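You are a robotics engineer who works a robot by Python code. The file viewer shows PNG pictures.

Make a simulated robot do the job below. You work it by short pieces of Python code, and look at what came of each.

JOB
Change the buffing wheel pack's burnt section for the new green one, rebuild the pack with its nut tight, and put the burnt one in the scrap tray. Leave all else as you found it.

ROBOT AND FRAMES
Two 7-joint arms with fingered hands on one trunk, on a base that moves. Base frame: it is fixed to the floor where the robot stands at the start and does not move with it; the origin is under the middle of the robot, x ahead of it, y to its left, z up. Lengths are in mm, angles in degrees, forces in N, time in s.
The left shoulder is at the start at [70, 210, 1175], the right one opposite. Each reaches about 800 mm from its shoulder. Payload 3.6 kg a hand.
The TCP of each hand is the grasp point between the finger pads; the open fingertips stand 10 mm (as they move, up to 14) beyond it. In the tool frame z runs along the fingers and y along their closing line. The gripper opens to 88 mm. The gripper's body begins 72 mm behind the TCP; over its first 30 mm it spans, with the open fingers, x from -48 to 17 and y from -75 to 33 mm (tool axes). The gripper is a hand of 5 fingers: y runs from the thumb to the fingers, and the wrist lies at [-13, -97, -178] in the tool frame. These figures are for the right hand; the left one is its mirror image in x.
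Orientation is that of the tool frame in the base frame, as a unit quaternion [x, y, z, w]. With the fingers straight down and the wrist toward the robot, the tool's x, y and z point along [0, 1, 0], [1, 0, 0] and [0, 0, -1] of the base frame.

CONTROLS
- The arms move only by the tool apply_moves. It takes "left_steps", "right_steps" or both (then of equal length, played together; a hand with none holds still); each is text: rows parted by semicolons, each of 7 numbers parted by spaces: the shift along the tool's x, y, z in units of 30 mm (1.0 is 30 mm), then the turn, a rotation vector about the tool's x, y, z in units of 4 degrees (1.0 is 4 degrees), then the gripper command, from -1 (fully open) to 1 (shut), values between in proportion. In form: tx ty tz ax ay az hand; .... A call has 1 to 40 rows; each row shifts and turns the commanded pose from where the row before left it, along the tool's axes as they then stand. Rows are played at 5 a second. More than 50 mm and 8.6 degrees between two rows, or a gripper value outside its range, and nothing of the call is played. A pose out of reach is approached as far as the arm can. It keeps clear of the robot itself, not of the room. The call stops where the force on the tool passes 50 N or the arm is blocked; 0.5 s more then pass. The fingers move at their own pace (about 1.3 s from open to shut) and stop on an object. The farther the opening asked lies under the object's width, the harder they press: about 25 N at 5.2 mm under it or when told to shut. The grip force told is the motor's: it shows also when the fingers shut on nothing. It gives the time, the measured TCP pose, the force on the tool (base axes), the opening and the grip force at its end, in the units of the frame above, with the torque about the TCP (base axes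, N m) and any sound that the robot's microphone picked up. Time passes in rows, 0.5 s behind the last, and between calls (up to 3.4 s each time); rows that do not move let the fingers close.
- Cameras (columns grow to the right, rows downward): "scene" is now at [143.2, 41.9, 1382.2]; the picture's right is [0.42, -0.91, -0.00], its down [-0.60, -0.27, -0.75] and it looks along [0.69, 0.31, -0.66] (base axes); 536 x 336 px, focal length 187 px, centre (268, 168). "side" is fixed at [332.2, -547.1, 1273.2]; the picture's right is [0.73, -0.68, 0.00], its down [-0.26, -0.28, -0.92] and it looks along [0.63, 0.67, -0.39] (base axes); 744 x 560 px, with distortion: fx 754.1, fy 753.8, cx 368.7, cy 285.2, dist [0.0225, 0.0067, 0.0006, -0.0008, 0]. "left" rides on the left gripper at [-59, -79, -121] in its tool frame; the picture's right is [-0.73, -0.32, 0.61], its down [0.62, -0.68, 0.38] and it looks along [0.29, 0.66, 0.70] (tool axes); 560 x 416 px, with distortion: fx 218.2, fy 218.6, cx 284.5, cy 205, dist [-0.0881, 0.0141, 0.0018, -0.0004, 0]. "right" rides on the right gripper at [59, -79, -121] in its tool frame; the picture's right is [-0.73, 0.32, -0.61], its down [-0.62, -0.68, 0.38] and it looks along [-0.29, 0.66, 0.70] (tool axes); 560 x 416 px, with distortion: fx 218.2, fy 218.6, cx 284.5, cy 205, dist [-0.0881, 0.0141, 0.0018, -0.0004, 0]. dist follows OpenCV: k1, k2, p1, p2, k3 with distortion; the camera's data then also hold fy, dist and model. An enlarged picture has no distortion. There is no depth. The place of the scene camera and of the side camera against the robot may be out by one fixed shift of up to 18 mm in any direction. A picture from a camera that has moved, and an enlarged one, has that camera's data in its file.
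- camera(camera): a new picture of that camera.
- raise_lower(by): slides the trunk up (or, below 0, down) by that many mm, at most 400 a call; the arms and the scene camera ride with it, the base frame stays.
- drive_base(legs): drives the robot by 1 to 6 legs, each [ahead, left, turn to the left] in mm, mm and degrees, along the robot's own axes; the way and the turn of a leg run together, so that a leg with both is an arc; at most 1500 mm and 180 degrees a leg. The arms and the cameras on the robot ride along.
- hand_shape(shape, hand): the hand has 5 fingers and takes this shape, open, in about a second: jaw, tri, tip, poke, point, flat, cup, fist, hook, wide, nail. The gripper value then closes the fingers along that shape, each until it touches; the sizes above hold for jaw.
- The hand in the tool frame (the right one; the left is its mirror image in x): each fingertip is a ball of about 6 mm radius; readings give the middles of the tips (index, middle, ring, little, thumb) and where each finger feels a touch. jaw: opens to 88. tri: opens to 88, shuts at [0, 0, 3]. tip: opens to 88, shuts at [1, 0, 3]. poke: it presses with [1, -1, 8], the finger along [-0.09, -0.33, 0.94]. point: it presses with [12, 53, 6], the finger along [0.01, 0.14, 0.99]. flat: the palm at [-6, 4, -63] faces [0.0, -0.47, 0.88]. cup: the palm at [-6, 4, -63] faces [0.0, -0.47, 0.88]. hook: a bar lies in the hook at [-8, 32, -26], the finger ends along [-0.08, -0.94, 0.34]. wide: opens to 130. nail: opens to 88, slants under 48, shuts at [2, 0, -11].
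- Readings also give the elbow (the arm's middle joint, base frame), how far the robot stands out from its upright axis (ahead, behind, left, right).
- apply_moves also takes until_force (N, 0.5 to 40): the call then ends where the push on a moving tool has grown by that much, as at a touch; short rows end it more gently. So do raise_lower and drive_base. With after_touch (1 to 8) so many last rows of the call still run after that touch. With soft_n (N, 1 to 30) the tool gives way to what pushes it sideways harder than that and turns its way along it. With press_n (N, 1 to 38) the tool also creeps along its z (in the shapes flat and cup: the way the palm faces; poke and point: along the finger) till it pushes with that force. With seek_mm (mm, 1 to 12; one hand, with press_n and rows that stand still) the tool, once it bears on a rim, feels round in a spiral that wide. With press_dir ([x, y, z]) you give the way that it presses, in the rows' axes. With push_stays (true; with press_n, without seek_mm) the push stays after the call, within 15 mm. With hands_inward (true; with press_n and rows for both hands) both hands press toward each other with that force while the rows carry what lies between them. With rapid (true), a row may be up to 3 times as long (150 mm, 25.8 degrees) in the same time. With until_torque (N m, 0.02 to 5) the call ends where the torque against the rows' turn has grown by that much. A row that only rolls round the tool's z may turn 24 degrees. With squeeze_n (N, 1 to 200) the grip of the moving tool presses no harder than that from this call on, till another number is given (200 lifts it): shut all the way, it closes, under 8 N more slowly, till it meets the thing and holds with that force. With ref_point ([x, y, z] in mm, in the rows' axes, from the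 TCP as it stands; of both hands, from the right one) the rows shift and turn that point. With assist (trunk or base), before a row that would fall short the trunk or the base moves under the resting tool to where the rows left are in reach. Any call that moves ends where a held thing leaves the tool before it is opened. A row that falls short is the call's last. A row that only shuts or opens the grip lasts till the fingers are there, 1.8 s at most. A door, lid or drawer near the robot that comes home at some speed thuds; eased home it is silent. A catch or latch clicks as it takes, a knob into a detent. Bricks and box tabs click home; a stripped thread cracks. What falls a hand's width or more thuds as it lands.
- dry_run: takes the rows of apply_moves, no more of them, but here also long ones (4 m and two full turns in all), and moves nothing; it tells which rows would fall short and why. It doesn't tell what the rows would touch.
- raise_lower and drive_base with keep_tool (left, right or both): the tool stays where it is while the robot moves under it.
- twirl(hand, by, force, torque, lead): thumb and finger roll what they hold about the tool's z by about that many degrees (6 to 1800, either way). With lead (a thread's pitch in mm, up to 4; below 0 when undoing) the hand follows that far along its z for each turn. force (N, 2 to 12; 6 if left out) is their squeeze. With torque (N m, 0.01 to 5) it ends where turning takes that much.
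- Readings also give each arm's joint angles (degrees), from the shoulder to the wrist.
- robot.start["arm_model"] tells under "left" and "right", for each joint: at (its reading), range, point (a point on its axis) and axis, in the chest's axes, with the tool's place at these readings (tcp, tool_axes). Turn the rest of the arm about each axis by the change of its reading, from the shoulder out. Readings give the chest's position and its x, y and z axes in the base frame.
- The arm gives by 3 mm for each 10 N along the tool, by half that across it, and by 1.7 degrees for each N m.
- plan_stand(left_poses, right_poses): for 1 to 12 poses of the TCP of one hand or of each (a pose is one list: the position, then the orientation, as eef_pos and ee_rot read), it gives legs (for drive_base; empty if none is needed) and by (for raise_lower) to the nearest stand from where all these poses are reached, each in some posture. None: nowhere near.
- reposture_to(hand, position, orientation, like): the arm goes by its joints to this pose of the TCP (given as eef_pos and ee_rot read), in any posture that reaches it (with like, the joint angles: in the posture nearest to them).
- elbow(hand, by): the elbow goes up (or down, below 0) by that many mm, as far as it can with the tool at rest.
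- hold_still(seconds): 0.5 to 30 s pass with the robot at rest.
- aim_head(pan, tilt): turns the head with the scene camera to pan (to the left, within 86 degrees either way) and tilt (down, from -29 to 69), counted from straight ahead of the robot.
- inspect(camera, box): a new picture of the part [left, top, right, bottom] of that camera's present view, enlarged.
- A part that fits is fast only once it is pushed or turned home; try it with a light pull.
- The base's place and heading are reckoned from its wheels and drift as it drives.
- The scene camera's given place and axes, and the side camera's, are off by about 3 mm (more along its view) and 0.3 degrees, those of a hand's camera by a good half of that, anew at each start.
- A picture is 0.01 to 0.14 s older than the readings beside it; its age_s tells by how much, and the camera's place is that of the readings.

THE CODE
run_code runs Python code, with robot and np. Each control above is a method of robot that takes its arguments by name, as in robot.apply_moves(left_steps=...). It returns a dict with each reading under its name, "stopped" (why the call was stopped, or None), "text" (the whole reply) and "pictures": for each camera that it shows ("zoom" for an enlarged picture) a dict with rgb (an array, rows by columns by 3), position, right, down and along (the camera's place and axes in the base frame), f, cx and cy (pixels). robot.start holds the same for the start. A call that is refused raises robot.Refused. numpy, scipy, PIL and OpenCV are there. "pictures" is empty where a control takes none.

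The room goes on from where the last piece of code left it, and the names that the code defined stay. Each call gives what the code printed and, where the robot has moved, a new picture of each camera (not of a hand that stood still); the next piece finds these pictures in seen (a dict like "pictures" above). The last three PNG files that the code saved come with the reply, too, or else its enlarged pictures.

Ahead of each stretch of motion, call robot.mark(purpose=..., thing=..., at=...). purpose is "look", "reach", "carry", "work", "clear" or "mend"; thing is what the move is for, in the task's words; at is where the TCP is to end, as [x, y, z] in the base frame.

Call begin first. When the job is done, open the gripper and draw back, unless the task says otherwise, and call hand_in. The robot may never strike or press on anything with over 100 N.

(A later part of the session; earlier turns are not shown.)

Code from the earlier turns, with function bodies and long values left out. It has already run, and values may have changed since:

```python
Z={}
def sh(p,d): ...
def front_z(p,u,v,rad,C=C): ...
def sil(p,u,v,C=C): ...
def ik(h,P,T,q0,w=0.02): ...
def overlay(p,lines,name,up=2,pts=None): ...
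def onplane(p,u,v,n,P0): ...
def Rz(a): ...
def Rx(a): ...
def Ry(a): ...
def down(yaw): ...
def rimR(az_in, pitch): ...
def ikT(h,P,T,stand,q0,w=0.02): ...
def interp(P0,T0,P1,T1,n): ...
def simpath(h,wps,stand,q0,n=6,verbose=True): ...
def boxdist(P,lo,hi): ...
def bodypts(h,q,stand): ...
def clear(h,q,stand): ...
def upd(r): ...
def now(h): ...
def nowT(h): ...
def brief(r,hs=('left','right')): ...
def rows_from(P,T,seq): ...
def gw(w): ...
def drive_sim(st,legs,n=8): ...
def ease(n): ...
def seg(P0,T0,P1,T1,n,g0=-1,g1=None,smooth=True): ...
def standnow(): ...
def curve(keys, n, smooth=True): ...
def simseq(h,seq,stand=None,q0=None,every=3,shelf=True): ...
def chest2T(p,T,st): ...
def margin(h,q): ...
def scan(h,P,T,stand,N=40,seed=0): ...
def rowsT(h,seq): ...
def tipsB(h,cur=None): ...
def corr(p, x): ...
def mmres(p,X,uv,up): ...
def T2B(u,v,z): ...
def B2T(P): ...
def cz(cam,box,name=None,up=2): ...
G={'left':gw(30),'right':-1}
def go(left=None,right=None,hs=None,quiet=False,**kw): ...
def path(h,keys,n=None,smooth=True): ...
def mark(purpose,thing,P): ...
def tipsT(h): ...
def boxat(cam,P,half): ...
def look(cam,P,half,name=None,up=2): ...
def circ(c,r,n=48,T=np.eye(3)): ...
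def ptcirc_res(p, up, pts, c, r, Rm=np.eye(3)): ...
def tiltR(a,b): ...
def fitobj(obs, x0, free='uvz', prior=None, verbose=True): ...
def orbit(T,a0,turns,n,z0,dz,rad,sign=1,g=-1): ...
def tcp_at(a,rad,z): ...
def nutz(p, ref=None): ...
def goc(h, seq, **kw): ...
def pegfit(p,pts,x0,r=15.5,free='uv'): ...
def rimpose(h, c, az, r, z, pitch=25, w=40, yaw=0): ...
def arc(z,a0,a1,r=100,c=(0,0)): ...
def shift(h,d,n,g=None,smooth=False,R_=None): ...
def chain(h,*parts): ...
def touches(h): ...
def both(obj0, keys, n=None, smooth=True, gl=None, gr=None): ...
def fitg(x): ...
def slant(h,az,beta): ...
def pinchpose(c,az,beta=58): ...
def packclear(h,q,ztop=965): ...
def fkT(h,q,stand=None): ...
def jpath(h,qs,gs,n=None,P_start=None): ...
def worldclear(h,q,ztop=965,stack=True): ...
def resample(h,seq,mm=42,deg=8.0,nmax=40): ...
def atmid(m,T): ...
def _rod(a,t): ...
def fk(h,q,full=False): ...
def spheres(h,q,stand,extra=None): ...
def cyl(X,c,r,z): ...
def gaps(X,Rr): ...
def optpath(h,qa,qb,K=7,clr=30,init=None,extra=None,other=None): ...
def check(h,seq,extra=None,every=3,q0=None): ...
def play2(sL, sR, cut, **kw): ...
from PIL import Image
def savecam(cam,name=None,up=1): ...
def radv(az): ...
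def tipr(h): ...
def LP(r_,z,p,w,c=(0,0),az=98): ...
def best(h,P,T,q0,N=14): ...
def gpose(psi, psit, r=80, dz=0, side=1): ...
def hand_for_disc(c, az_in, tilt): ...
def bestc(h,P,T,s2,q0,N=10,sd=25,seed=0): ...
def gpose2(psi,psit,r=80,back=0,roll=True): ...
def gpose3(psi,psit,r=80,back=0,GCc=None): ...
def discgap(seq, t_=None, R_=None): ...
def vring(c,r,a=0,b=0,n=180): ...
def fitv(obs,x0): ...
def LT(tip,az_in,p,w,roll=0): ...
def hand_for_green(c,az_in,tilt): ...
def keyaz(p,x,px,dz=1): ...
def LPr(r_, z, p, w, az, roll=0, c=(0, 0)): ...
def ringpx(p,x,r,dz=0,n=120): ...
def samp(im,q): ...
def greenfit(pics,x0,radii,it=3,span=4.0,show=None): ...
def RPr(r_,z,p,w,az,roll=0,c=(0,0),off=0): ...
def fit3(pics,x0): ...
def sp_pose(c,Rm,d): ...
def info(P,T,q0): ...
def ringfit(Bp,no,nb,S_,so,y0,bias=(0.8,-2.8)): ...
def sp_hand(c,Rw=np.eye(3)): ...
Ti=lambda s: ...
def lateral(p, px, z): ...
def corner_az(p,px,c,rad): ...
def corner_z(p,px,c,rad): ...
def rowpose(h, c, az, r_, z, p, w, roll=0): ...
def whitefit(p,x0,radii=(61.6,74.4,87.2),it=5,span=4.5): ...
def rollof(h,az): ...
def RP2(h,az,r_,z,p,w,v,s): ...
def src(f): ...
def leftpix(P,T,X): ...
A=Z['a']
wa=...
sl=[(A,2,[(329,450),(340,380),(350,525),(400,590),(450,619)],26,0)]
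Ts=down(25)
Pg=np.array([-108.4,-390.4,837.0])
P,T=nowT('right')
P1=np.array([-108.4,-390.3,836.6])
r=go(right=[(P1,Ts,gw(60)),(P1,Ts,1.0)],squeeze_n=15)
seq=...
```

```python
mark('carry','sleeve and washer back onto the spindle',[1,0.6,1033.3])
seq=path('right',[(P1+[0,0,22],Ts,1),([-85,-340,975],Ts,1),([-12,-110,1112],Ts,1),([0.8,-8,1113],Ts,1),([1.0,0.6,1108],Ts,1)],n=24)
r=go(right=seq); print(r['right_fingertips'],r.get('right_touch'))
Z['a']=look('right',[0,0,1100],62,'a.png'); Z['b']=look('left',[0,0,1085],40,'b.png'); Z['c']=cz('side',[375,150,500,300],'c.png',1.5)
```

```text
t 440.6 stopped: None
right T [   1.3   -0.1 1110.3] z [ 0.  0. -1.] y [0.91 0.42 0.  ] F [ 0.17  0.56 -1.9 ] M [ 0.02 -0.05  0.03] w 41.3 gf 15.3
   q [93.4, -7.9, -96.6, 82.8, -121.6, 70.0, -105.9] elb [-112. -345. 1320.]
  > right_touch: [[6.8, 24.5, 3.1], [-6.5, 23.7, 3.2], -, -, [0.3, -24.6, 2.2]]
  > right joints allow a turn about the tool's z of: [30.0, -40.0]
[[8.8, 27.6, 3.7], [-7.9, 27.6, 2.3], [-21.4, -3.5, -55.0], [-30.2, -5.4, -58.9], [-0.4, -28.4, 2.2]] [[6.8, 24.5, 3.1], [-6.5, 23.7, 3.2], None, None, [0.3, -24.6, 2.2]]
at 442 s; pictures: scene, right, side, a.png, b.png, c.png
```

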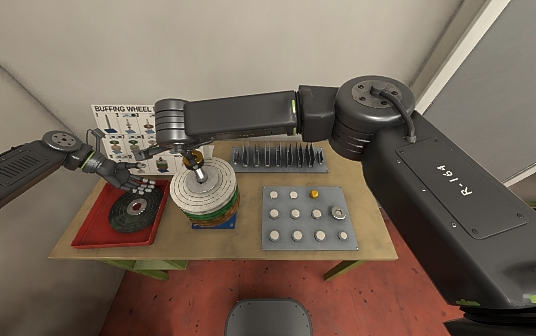

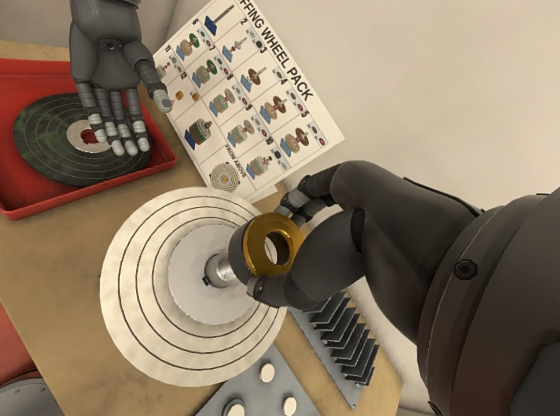

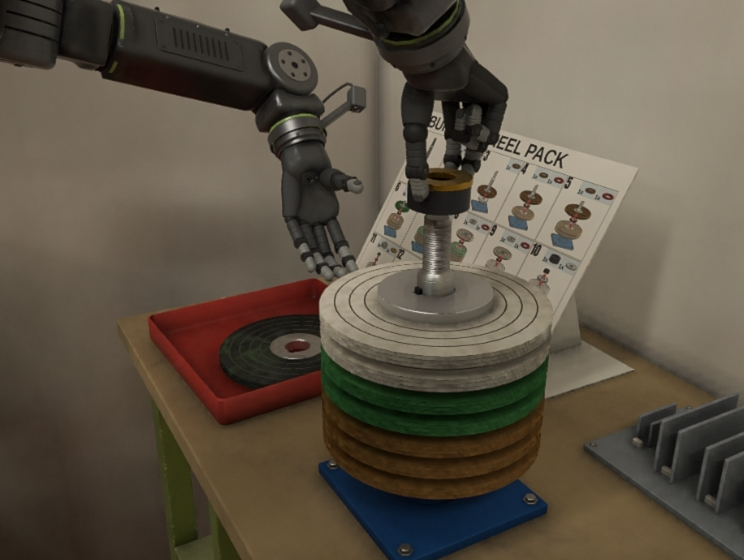

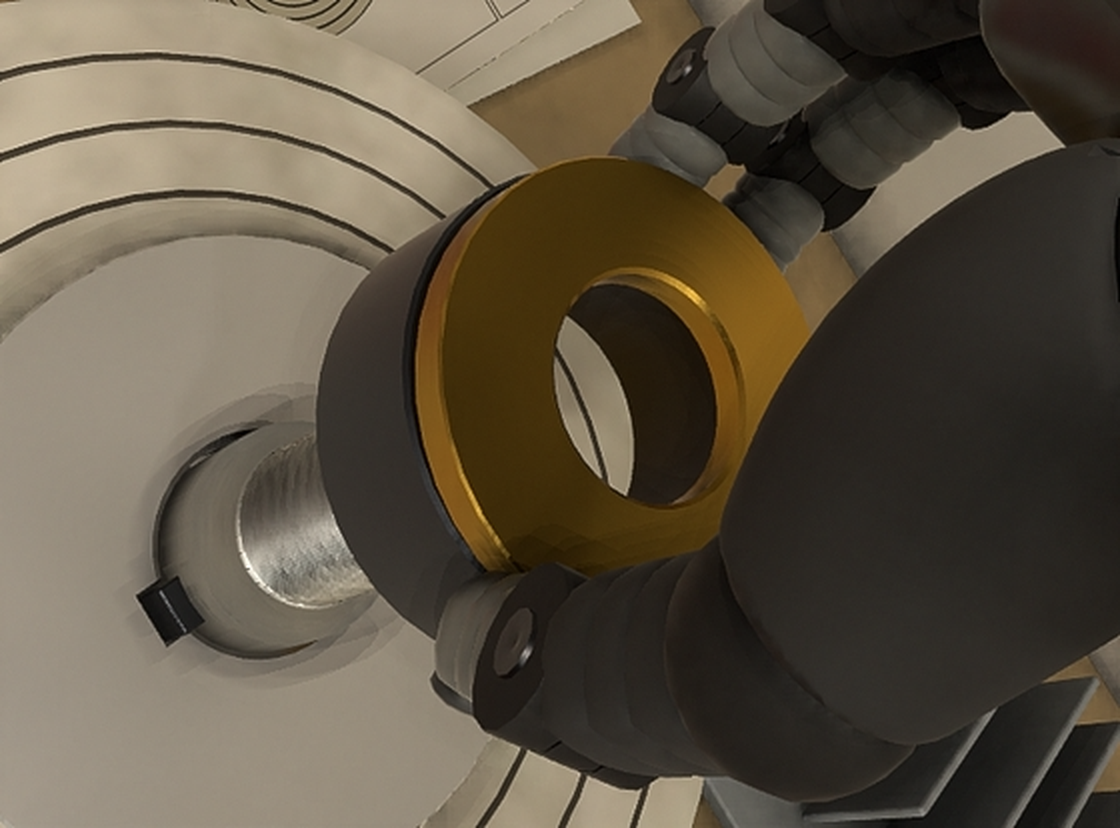

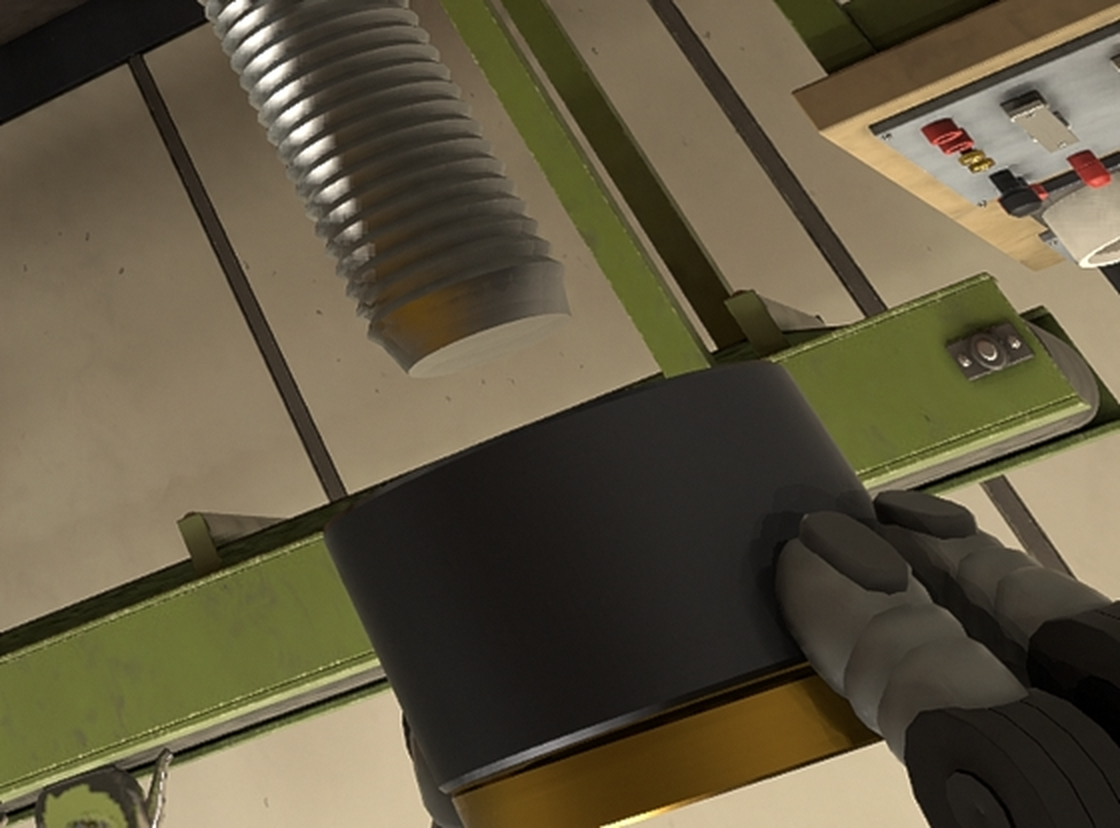

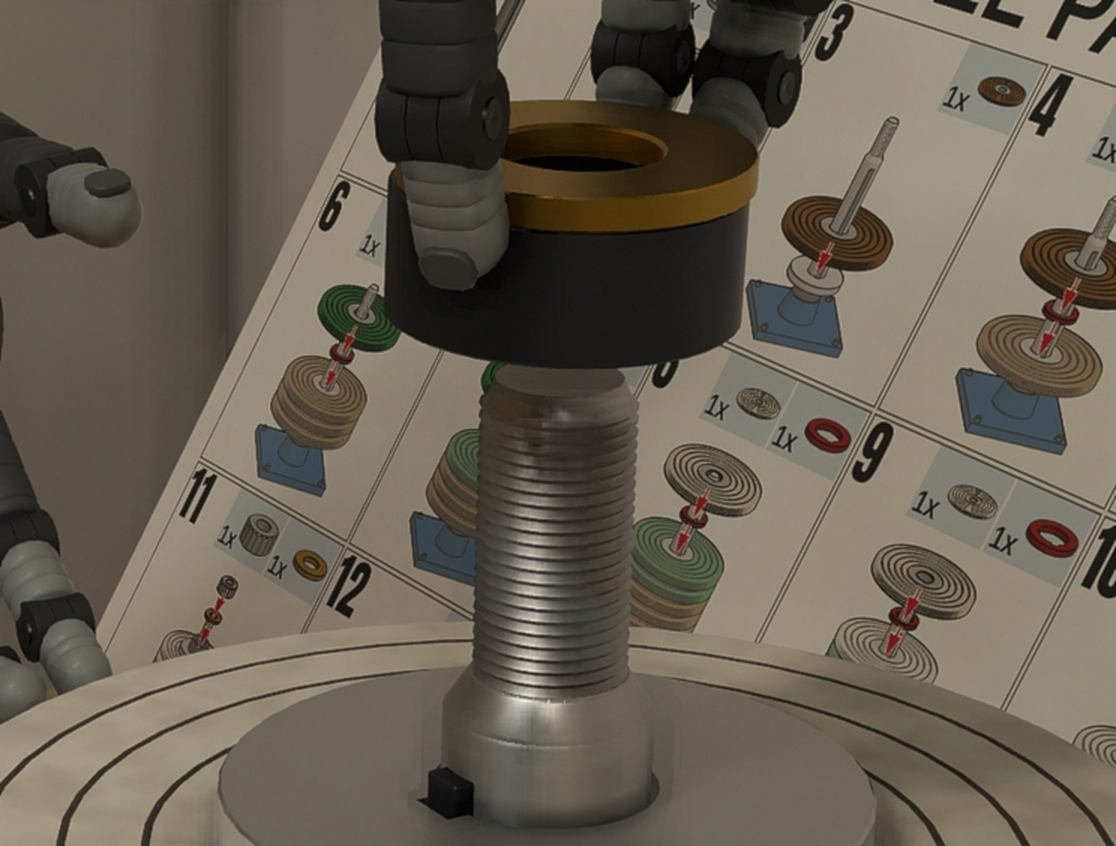

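```python
P,T=nowT('right'); Q=np.array([0.9,0.2,0])
seq=seg(P,T,Q+[0,0,1088],Ts,4,1,smooth=False)+seg(Q+[0,0,1088],Ts,Q+[0,0,1046],Ts,9,1,smooth=False)
r=go(right=seq,until_force=6); print(r['right_fingertips'],r.get('right_touch'))
Z['a']=look('right',[0,0,1035],62,'a.png'); Z['b']=look('left',[0,0,1035],40,'b.png'); Z['c']=cz('side',[385,200,490,310],'c.png',1.5)
```

```text
t 447.5 stopped: None
right T [  -1.1    0.2 1045.6] z [ 0.  0. -1.] y [0.91 0.42 0.  ] F [ 0.17 -0.68 -1.6 ] M [0.04 0.02 0.  ] w 41.3 gf 14.9
   q [81.8, -8.0, -96.0, 81.0, -133.0, 70.2, -106.7] elb [-113. -346. 1259.]
  > right_touch: [[6.6, 24.3, 2.8], [-5.4, 24.1, 2.7], -, -, [-0.4, -25.8, 3.1]]
  > right joints allow a turn about the tool's z of: [30.0, -40.0]
[[8.1, 28.4, 2.5], [-7.4, 27.3, 3.0], [-21.4, -3.5, -55.0], [-30.2, -5.4, -58.9], [-0.6, -29.6, 3.2]] [[6.6, 24.3, 2.8], [-5.4, 24.1, 2.7], None, None, [-0.4, -25.8, 3.1]]
at 449 s; pictures: scene, right, side, a.png, b.png, c.png
```

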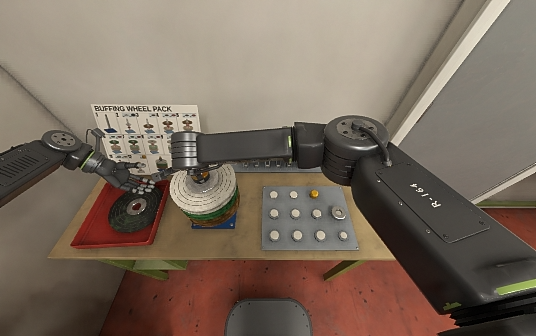

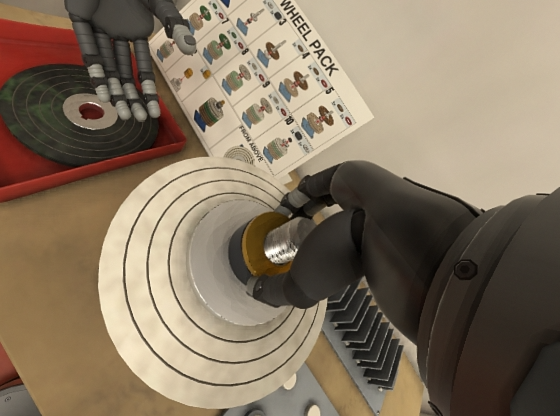

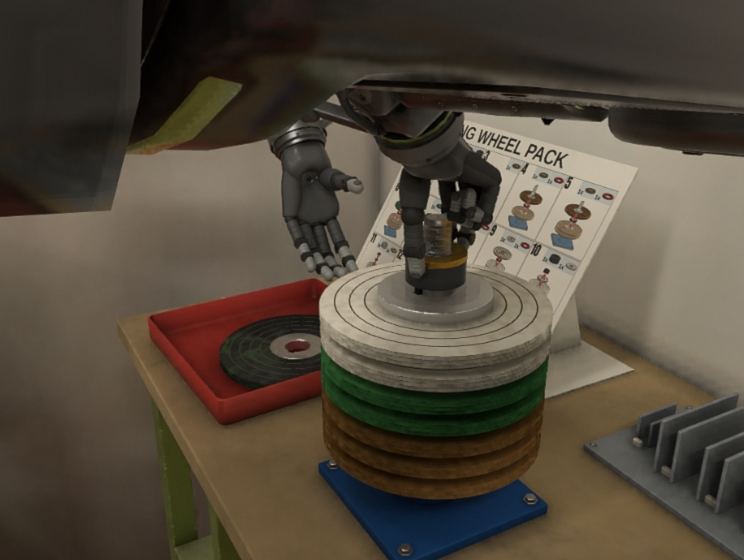

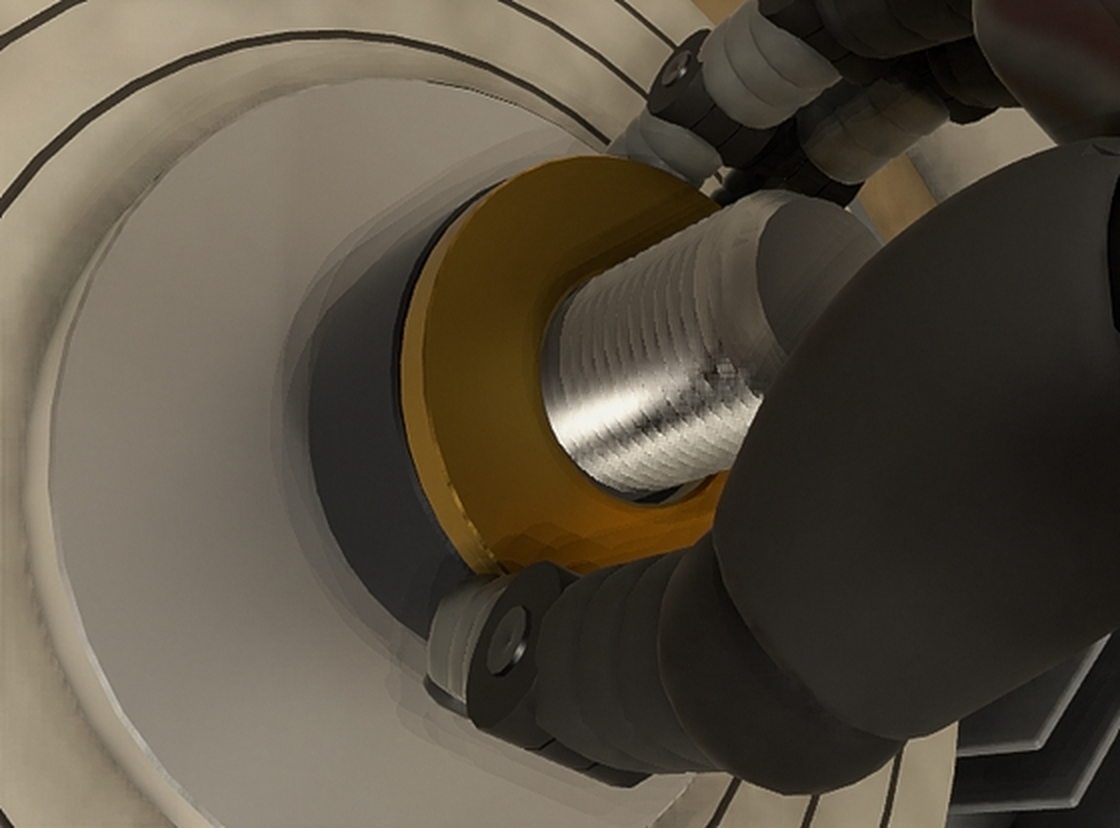

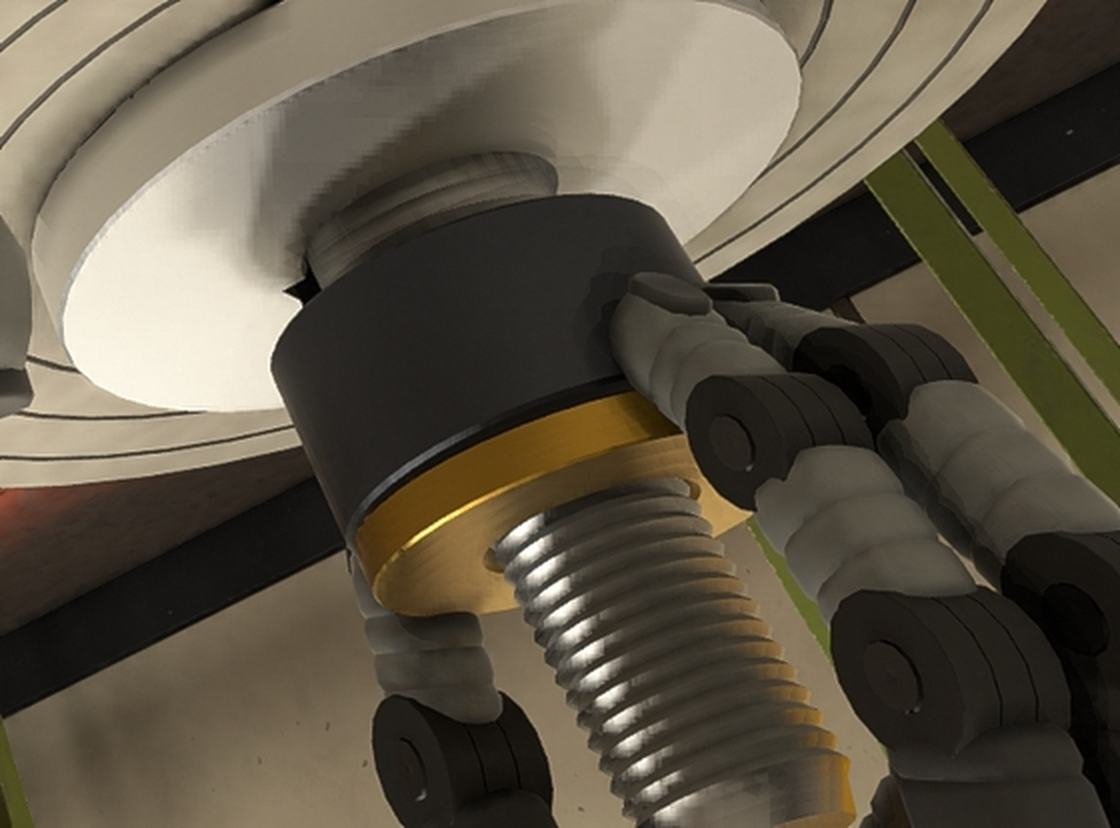

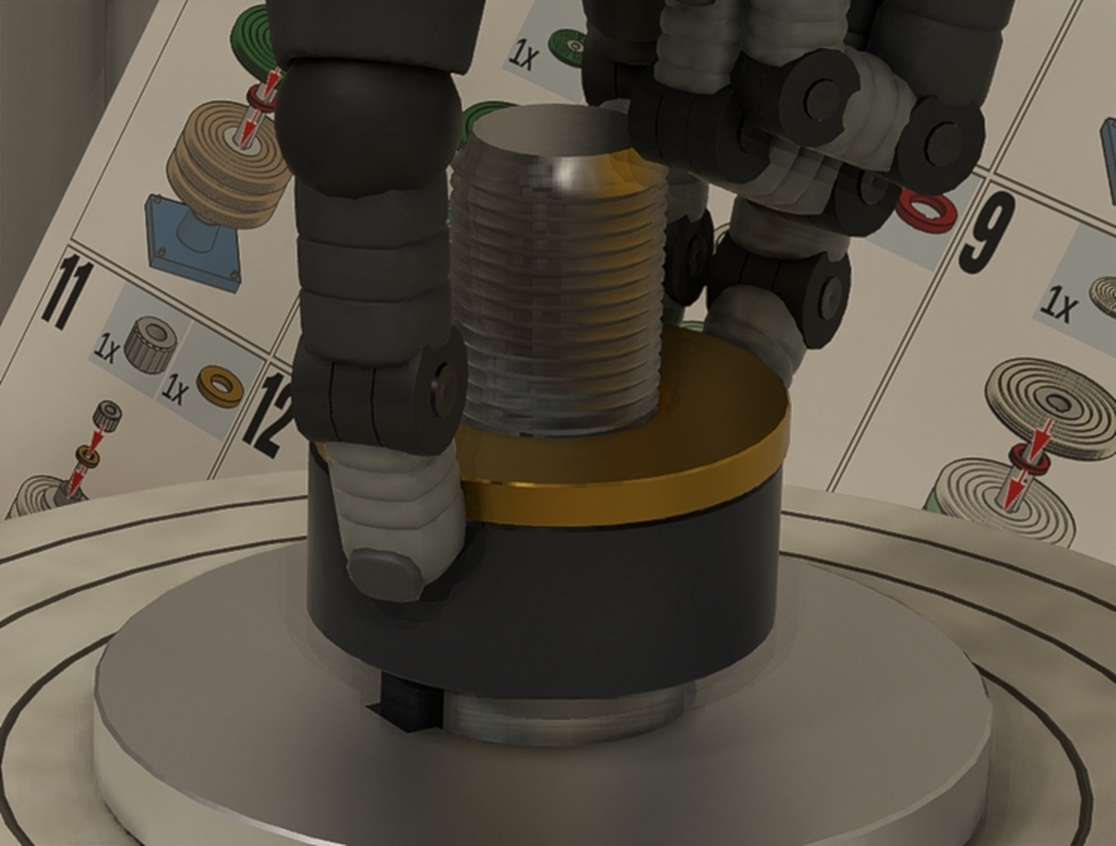

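```python
P,T=nowT('right'); Q=np.array([0.6,0.2,0])
seq=seg(P,T,Q+[0,0,1042],Ts,2,1,smooth=False)+seg(Q+[0,0,1042],Ts,Q+[0,0,1031],Ts,6,1,smooth=False)
r=go(right=seq,until_force=5); print(r['right_fingertips'],r.get('right_touch'))
Z['b']=look('left',[0,0,1030],40,'b.png'); Z['c']=cz('side',[385,200,490,310],'c.png',1.5)
```

```text
t 453.4 stopped: stopped in row 8 (right hand): the force on the tool changed by as much as was asked; the commanded pose now lies on the row's line, as far along as the tool got
right T [   0.5    0.  1035.3] z [ 0.  0. -1.] y [0.91 0.42 0.  ] F [-1.55  1.68 -1.1 ] M [0.   0.02 0.02] w 41.4 gf 14.6
   q [81.0, -8.0, -96.8, 80.2, -133.6, 69.1, -106.6] elb [-115. -345. 1254.]
  > right_touch: [[6.6, 25.6, 2.2], [-6.6, 23.5, 2.8], -, -, [1.1, -26.3, 2.9]]
  > right joints allow a turn about the tool's z of: [30.0, -40.0]
  > stopped in row 8 (right hand): the force on the tool changed by as much as was asked; the commanded pose now lies on the row's line, as far along as the tool got
[[7.3, 26.8, 2.1], [-7.4, 27.3, 2.9], [-21.4, -3.5, -55.0], [-30.2, -5.4, -58.9], [1.8, -28.3, 2.4]] [[6.6, 25.6, 2.2], [-6.6, 23.5, 2.8], None, None, [1.1, -26.3, 2.9]]
at 454 s; pictures: scene, right, side, b.png, c.png
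```

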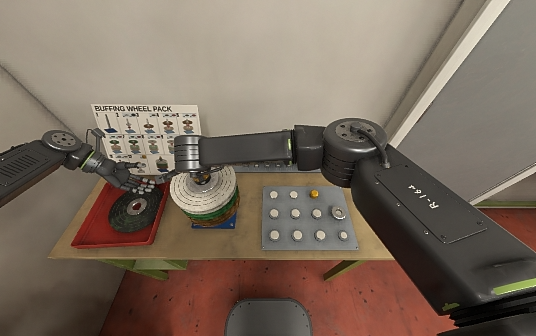

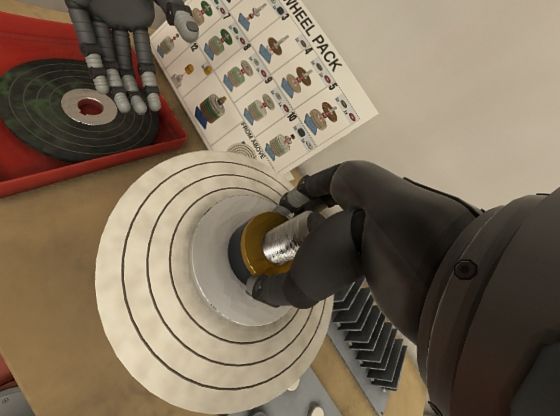

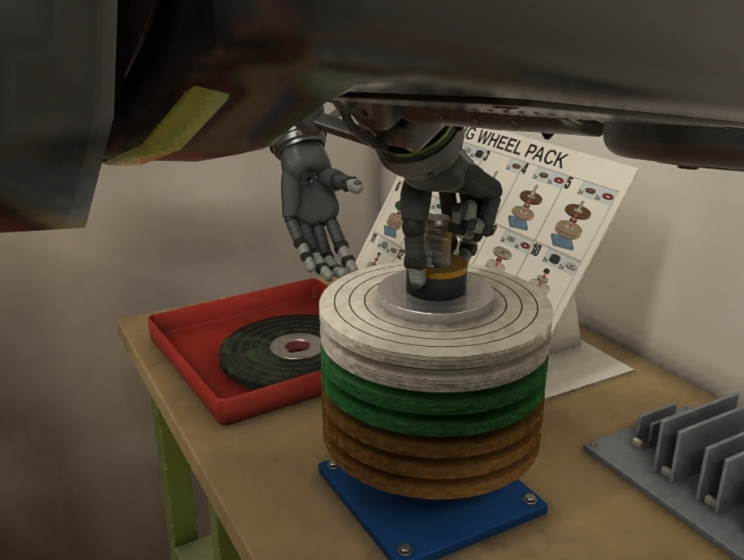

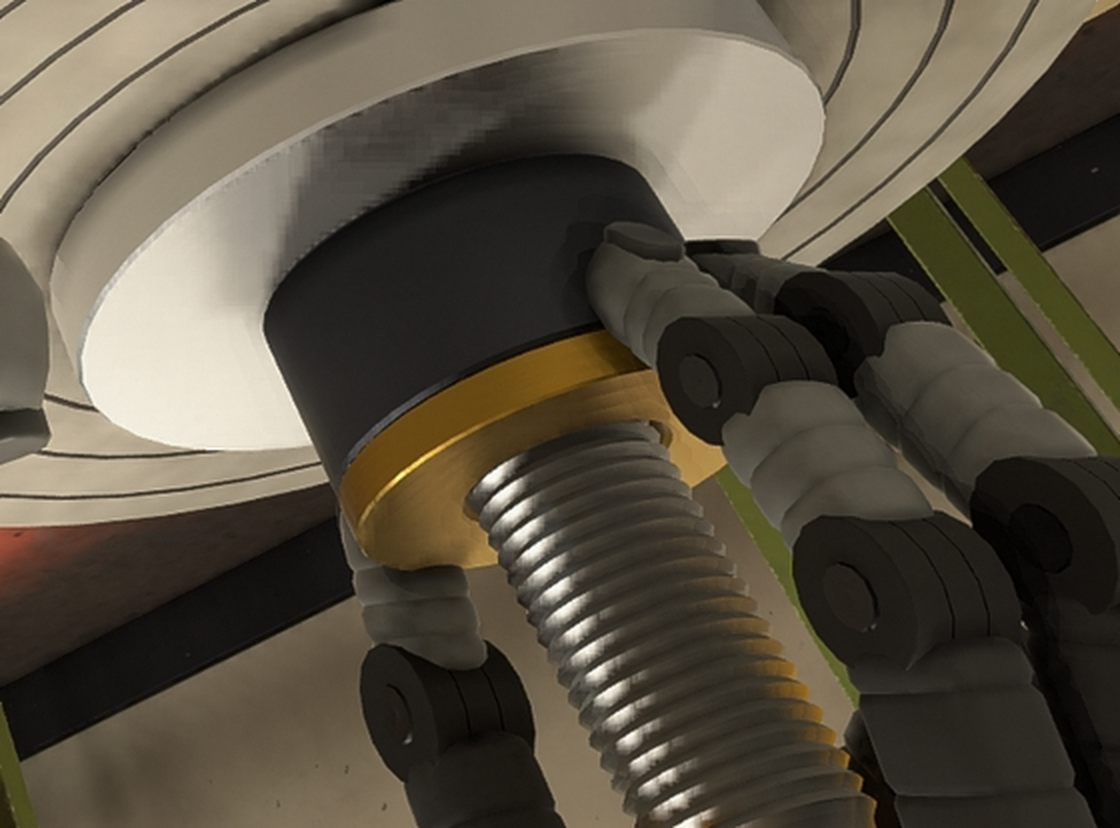

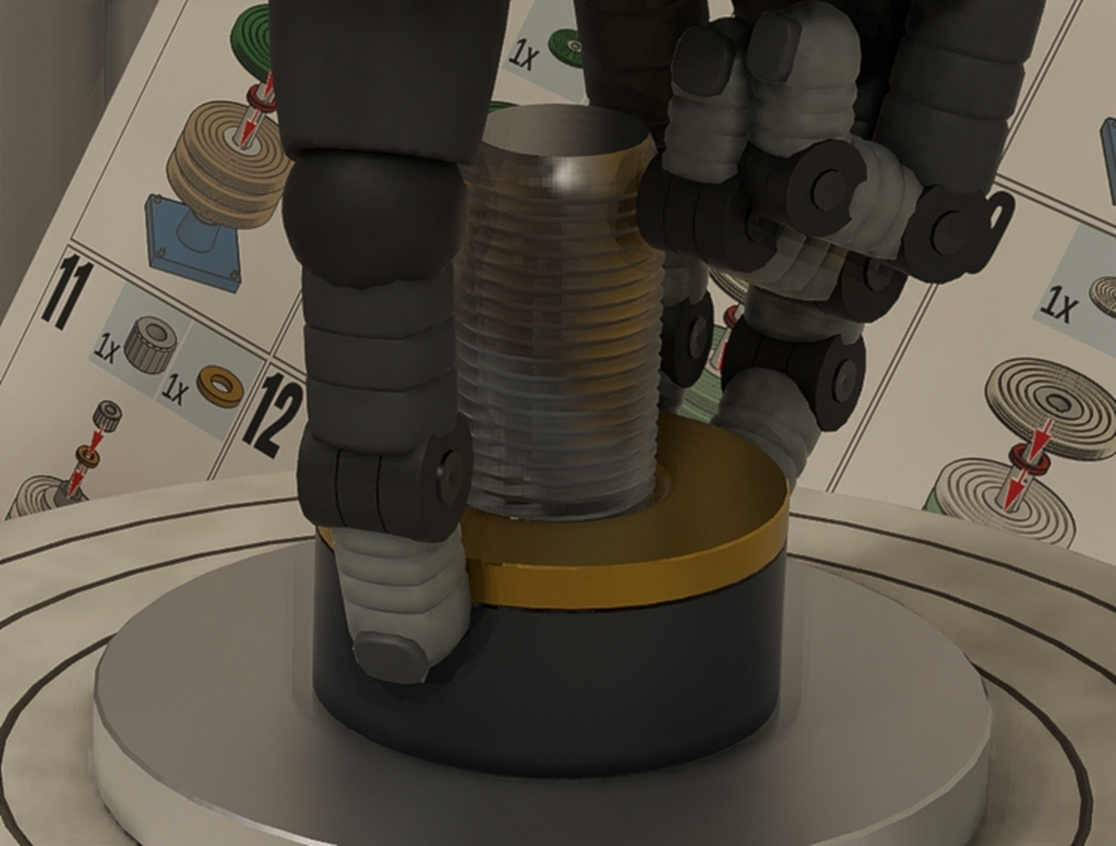

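```python
a=Z['s0']['rgb']; b=Z['c']['rgb']
Image.fromarray(np.hstack([a[240:564,160:560],b[240:564,160:560]])).resize((1600,648),Image.LANCZOS).save('a.png')
for im in (a,b):
    col=im[300:564,395:415].astype(float).mean(1)
    d=np.abs(np.diff(col,axis=0)).sum(1); idx=[i for i in range(1,len(d)-1) if d[i]>12 and d[i]>=d[i-1] and d[i]>=d[i+1]]
    print([(i+300,int(d[i])) for i in idx])
print(Z['c']['f']/637*0.94)
```

```text
[(329, 16), (340, 13), (344, 16), (374, 16), (377, 24), (403, 88), (407, 23), (517, 14)]
[(329, 17), (333, 12), (340, 13), (344, 17), (346, 14), (376, 43), (404, 113), (407, 42), (517, 25)]
5.707585557299843
at 454 s; pictures: a.png
```

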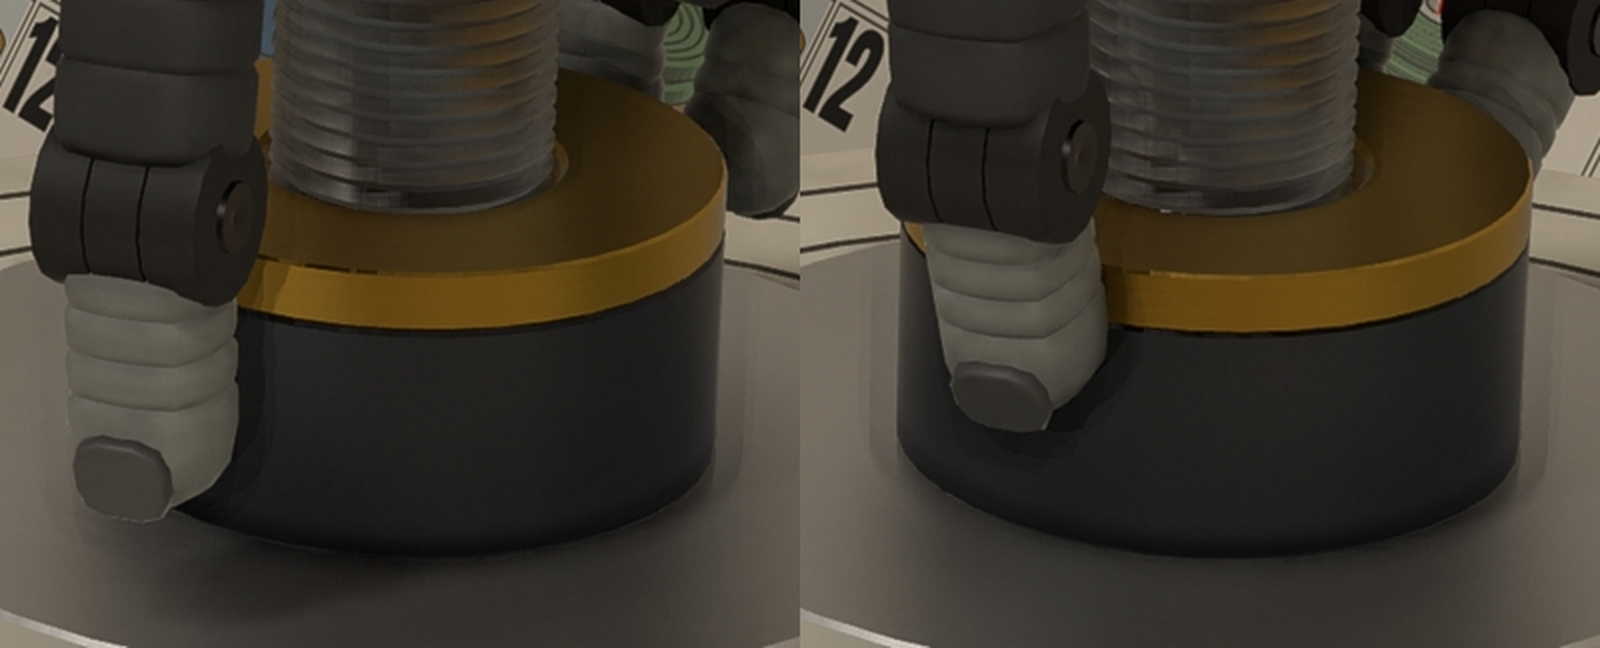

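```python
P,T=nowT('right'); Tn=down(30)
G0=G['right']; G['right']=gw(70)
seq=[(P,T,gw(70))]+path('right',[(P+[0,0,24],T,gw(76)),([3,-70,1080],down(26),gw(80)),([-12,-340,1000],down(29),gw(78)),([-25.5,-468,885],Tn,gw(74)),([-25.8,-472.6,858],Tn,gw(74))],n=21)
G['right']=G0
check('right',seq,every=2)
print(robot.dry_run(right_steps=rowsT('right',seq))['text'])
```

```text
1 [   1.    0. 1042.] e 0.0 q [  81.   -9.  -96.   79. -133.   69. -107.] dq 0 gap 3 (1, 18)
3 [   1.  -13. 1070.] e 0.0 q [  84.   -6.  -94.   84. -130.   72. -108.] dq 3 gap 11 (1, 13)
5 [   3.  -85. 1080.] e 0.0 q [  85.    8.  -94.   98. -130.   72. -109.] dq 6 gap 45 (1, 13)
7 [   1. -149. 1071.] e 0.0 q [  85.   20.  -95.  108. -131.   70. -110.] dq 5 gap 52 (0, 13)
9 [  -2. -213. 1053.] e 0.0 q [  84.   32.  -97.  116. -133.   65. -113.] dq 5 gap 89 (0, 13)
11 [  -7. -275. 1030.] e 0.0 q [  82.   44. -100.  120. -136.   59. -118.] dq 5 gap 143 (0, 13)
13 [ -11. -332. 1004.] e 0.0 q [  80.   54. -103.  121. -138.   51. -124.] dq 4 gap 157 (2, 13)
15 [ -17. -389.  972.] e 0.0 q [  77.   62. -106.  119. -139.   41. -130.] dq 5 gap 125 (2, 13)
17 [ -23. -442.  927.] e 0.0 q [  73.   67. -109.  113. -140.   30. -136.] dq 5 gap 81 (2, 13)
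19 [ -26. -469.  880.] e 0.0 q [  67.   66. -110.  105. -145.   22. -135.] dq 3 gap 33 (2, 13)
21 [ -26. -473.  858.] e 0.0 q [  63.   64. -109.  101. -148.   19. -133.] dq 1 gap 12 (2, 13)
every row is in reach
right fingertips at the last pose, as now bent (base frame): [[676.0, -583.0, 853.0], [680.0, -598.0, 853.0], [654.0, -620.0, 910.0], [655.0, -629.0, 914.0], [624.0, -606.0, 853.0]]
at 456 s; pictures: scene, side
```

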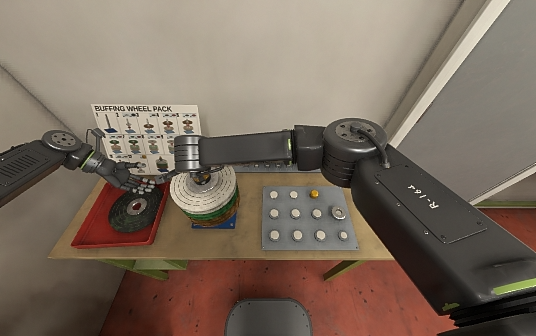

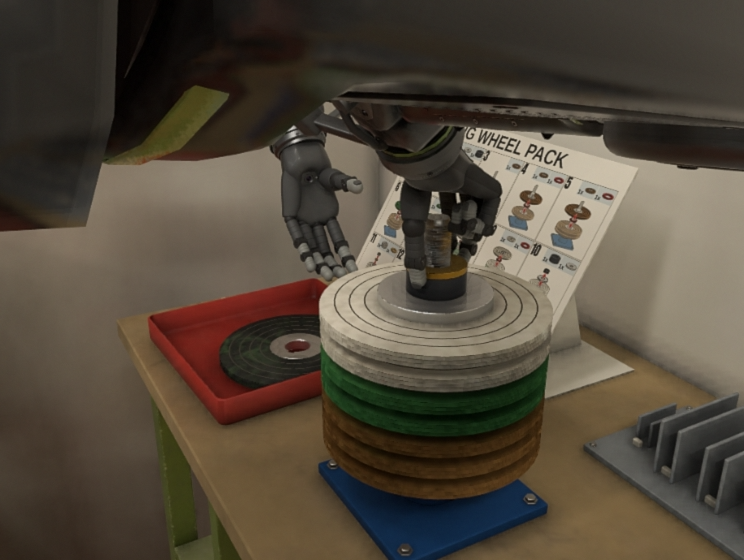

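```python
mark('clear','sleeve and washer',[3,-70,1080])
P,T=nowT('right'); G['right']=gw(70)
seq=[(P,T,gw(70))]+path('right',[(P+[0,0,28],T,gw(76)),([3,-70,1086],down(26),gw(80)),([-12,-340,1000],down(29),gw(78)),([-25.5,-468,885],Tn,gw(74)),([-25.8,-472.6,856],Tn,gw(74))],n=21)
mark('reach','nut of the pack',[-25.8,-472.6,823])
r=go(right=seq); print(tipsT('right'))
Z['a']=look('right',[-25.8,-472.6,825],62,'a.png'); Z['c']=cz('side',[385,200,490,310],'c.png',1.5)
```

```text
t 463.2 stopped: None
right T [ -24.3 -471.2  853.9] z [-0.  0. -1.] y [0.87 0.5  0.  ] F [0.49 0.53 0.3 ] M [-0.02 -0.    0.01] w 74.2 gf 0.0
   q [62.3, 63.1, -108.5, 100.0, -150.1, 18.4, -131.3] elb [-270. -680. 1224.]
  > right joints allow a turn about the tool's z of: [20.0, -20.0]
[[   9.22 -443.46  850.21]
 [  16.76 -455.5   850.66]
 [ -19.56 -492.36  901.3 ]
 [ -15.31 -501.13  905.76]
 [ -62.64 -492.79  851.01]]
at 464 s; pictures: scene, right, side, a.png, c.png
```

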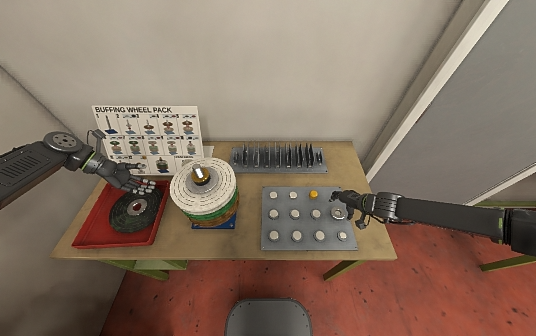

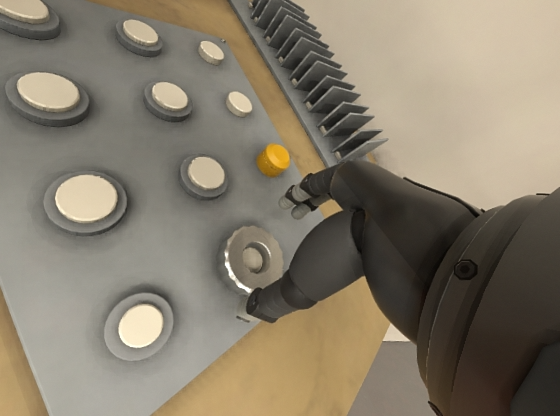

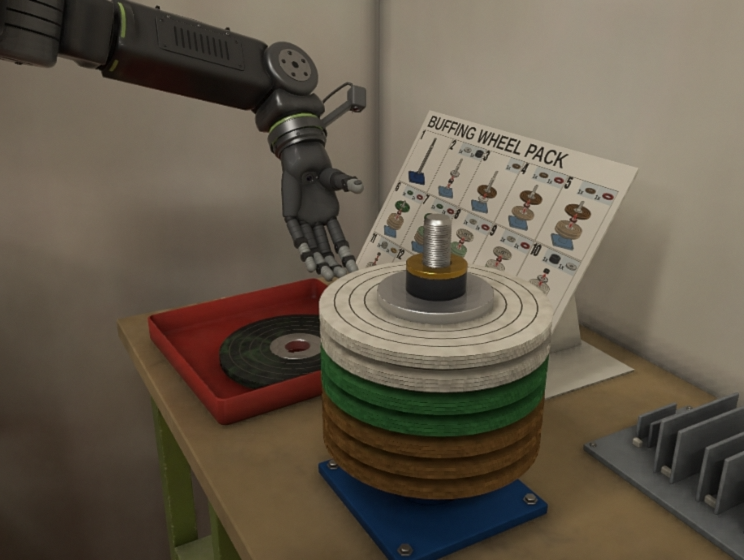

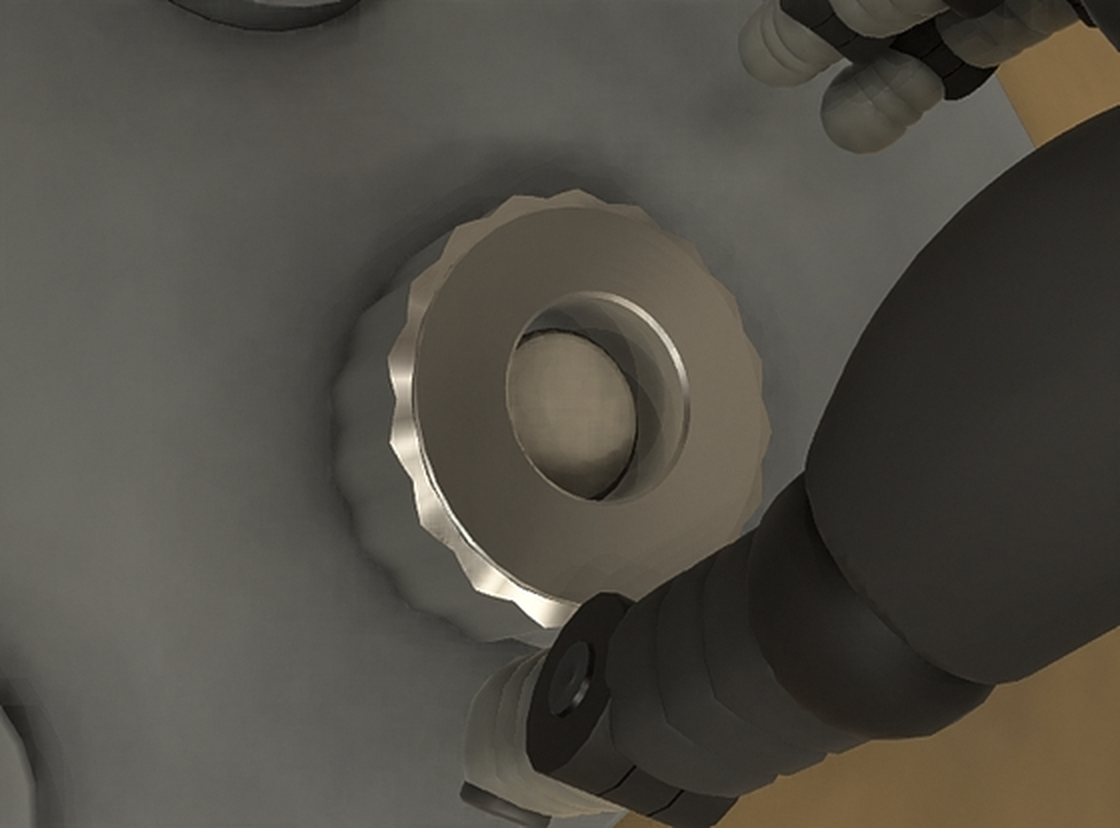

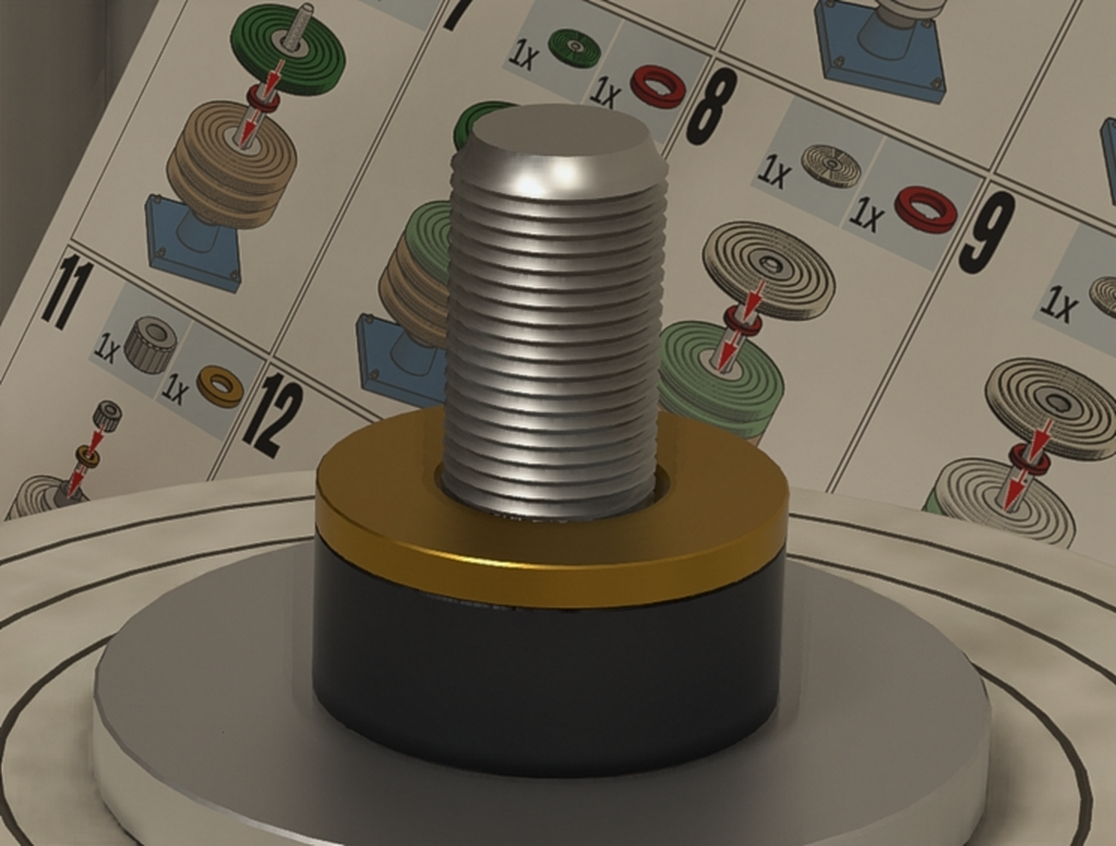

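```python
A=Z['a']; Z['sl_done']=Z['c']
nutA=[(A,2,[(506,380),(520,325),(590,292),(660,325),(691,400),(672,470),(610,503),(540,470)],13.1,21.3),(A,2,[(413,380),(425,295),(470,238),(560,206),(435,480),(490,560),(560,600)],25.0,21.3)]
fitobj(nutA,[-25.8,-472.6,809],'uv'); x=fitobj(nutA,[-25.8,-472.6,809],'uvzab')
```

```text
fit [ -24.66 -472.85  809.      0.      0.  ] rms 0.45
fit [ -25.11 -474.17  807.84   -3.32    2.37] rms 0.19
at 464 s; pictures: none, as the robot has not moved
```

```python
Pn=np.array([-24.9,-472.7,824.0])
r=go(right=path('right',[(Pn+[0,0,14],Tn,gw(72)),(Pn,Tn,gw(68))],n=5)); print(tipsT('right')[[0,1,4]])
P,T=nowT('right'); print(P-Pn)
if np.linalg.norm((P-Pn)[:2])<2.5 and not r['stopped']:
    r=go(right=[(Pn,Tn,gw(62)),(Pn,Tn,1.0)],squeeze_n=15); print(r['right_fingertips'],r.get('right_touch'))
NG=nowT('right')
Z['a']=look('right',[-25,-472.6,822],62,'a.png')
```

```text
t 467.5 stopped: None
right T [ -21.9 -474.   823.3] z [-0. -0. -1.] y [ 0.86  0.5  -0.  ] F [ 0.36 -0.22  0.1 ] M [-0.01 -0.01  0.02] w 69.0 gf 0.0
   q [56.7, 60.6, -104.8, 95.2, -152.0, 16.9, -131.6] elb [-270. -670. 1201.]
  > right joints allow a turn about the tool's z of: [20.0, -20.0]
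[[   8.76 -447.72  819.03]
 [  16.89 -461.26  821.05]
 [ -56.59 -495.27  819.57]]
[ 3.03 -1.3  -0.7 ]
at 468 s; pictures: scene, right, side, a.png
```

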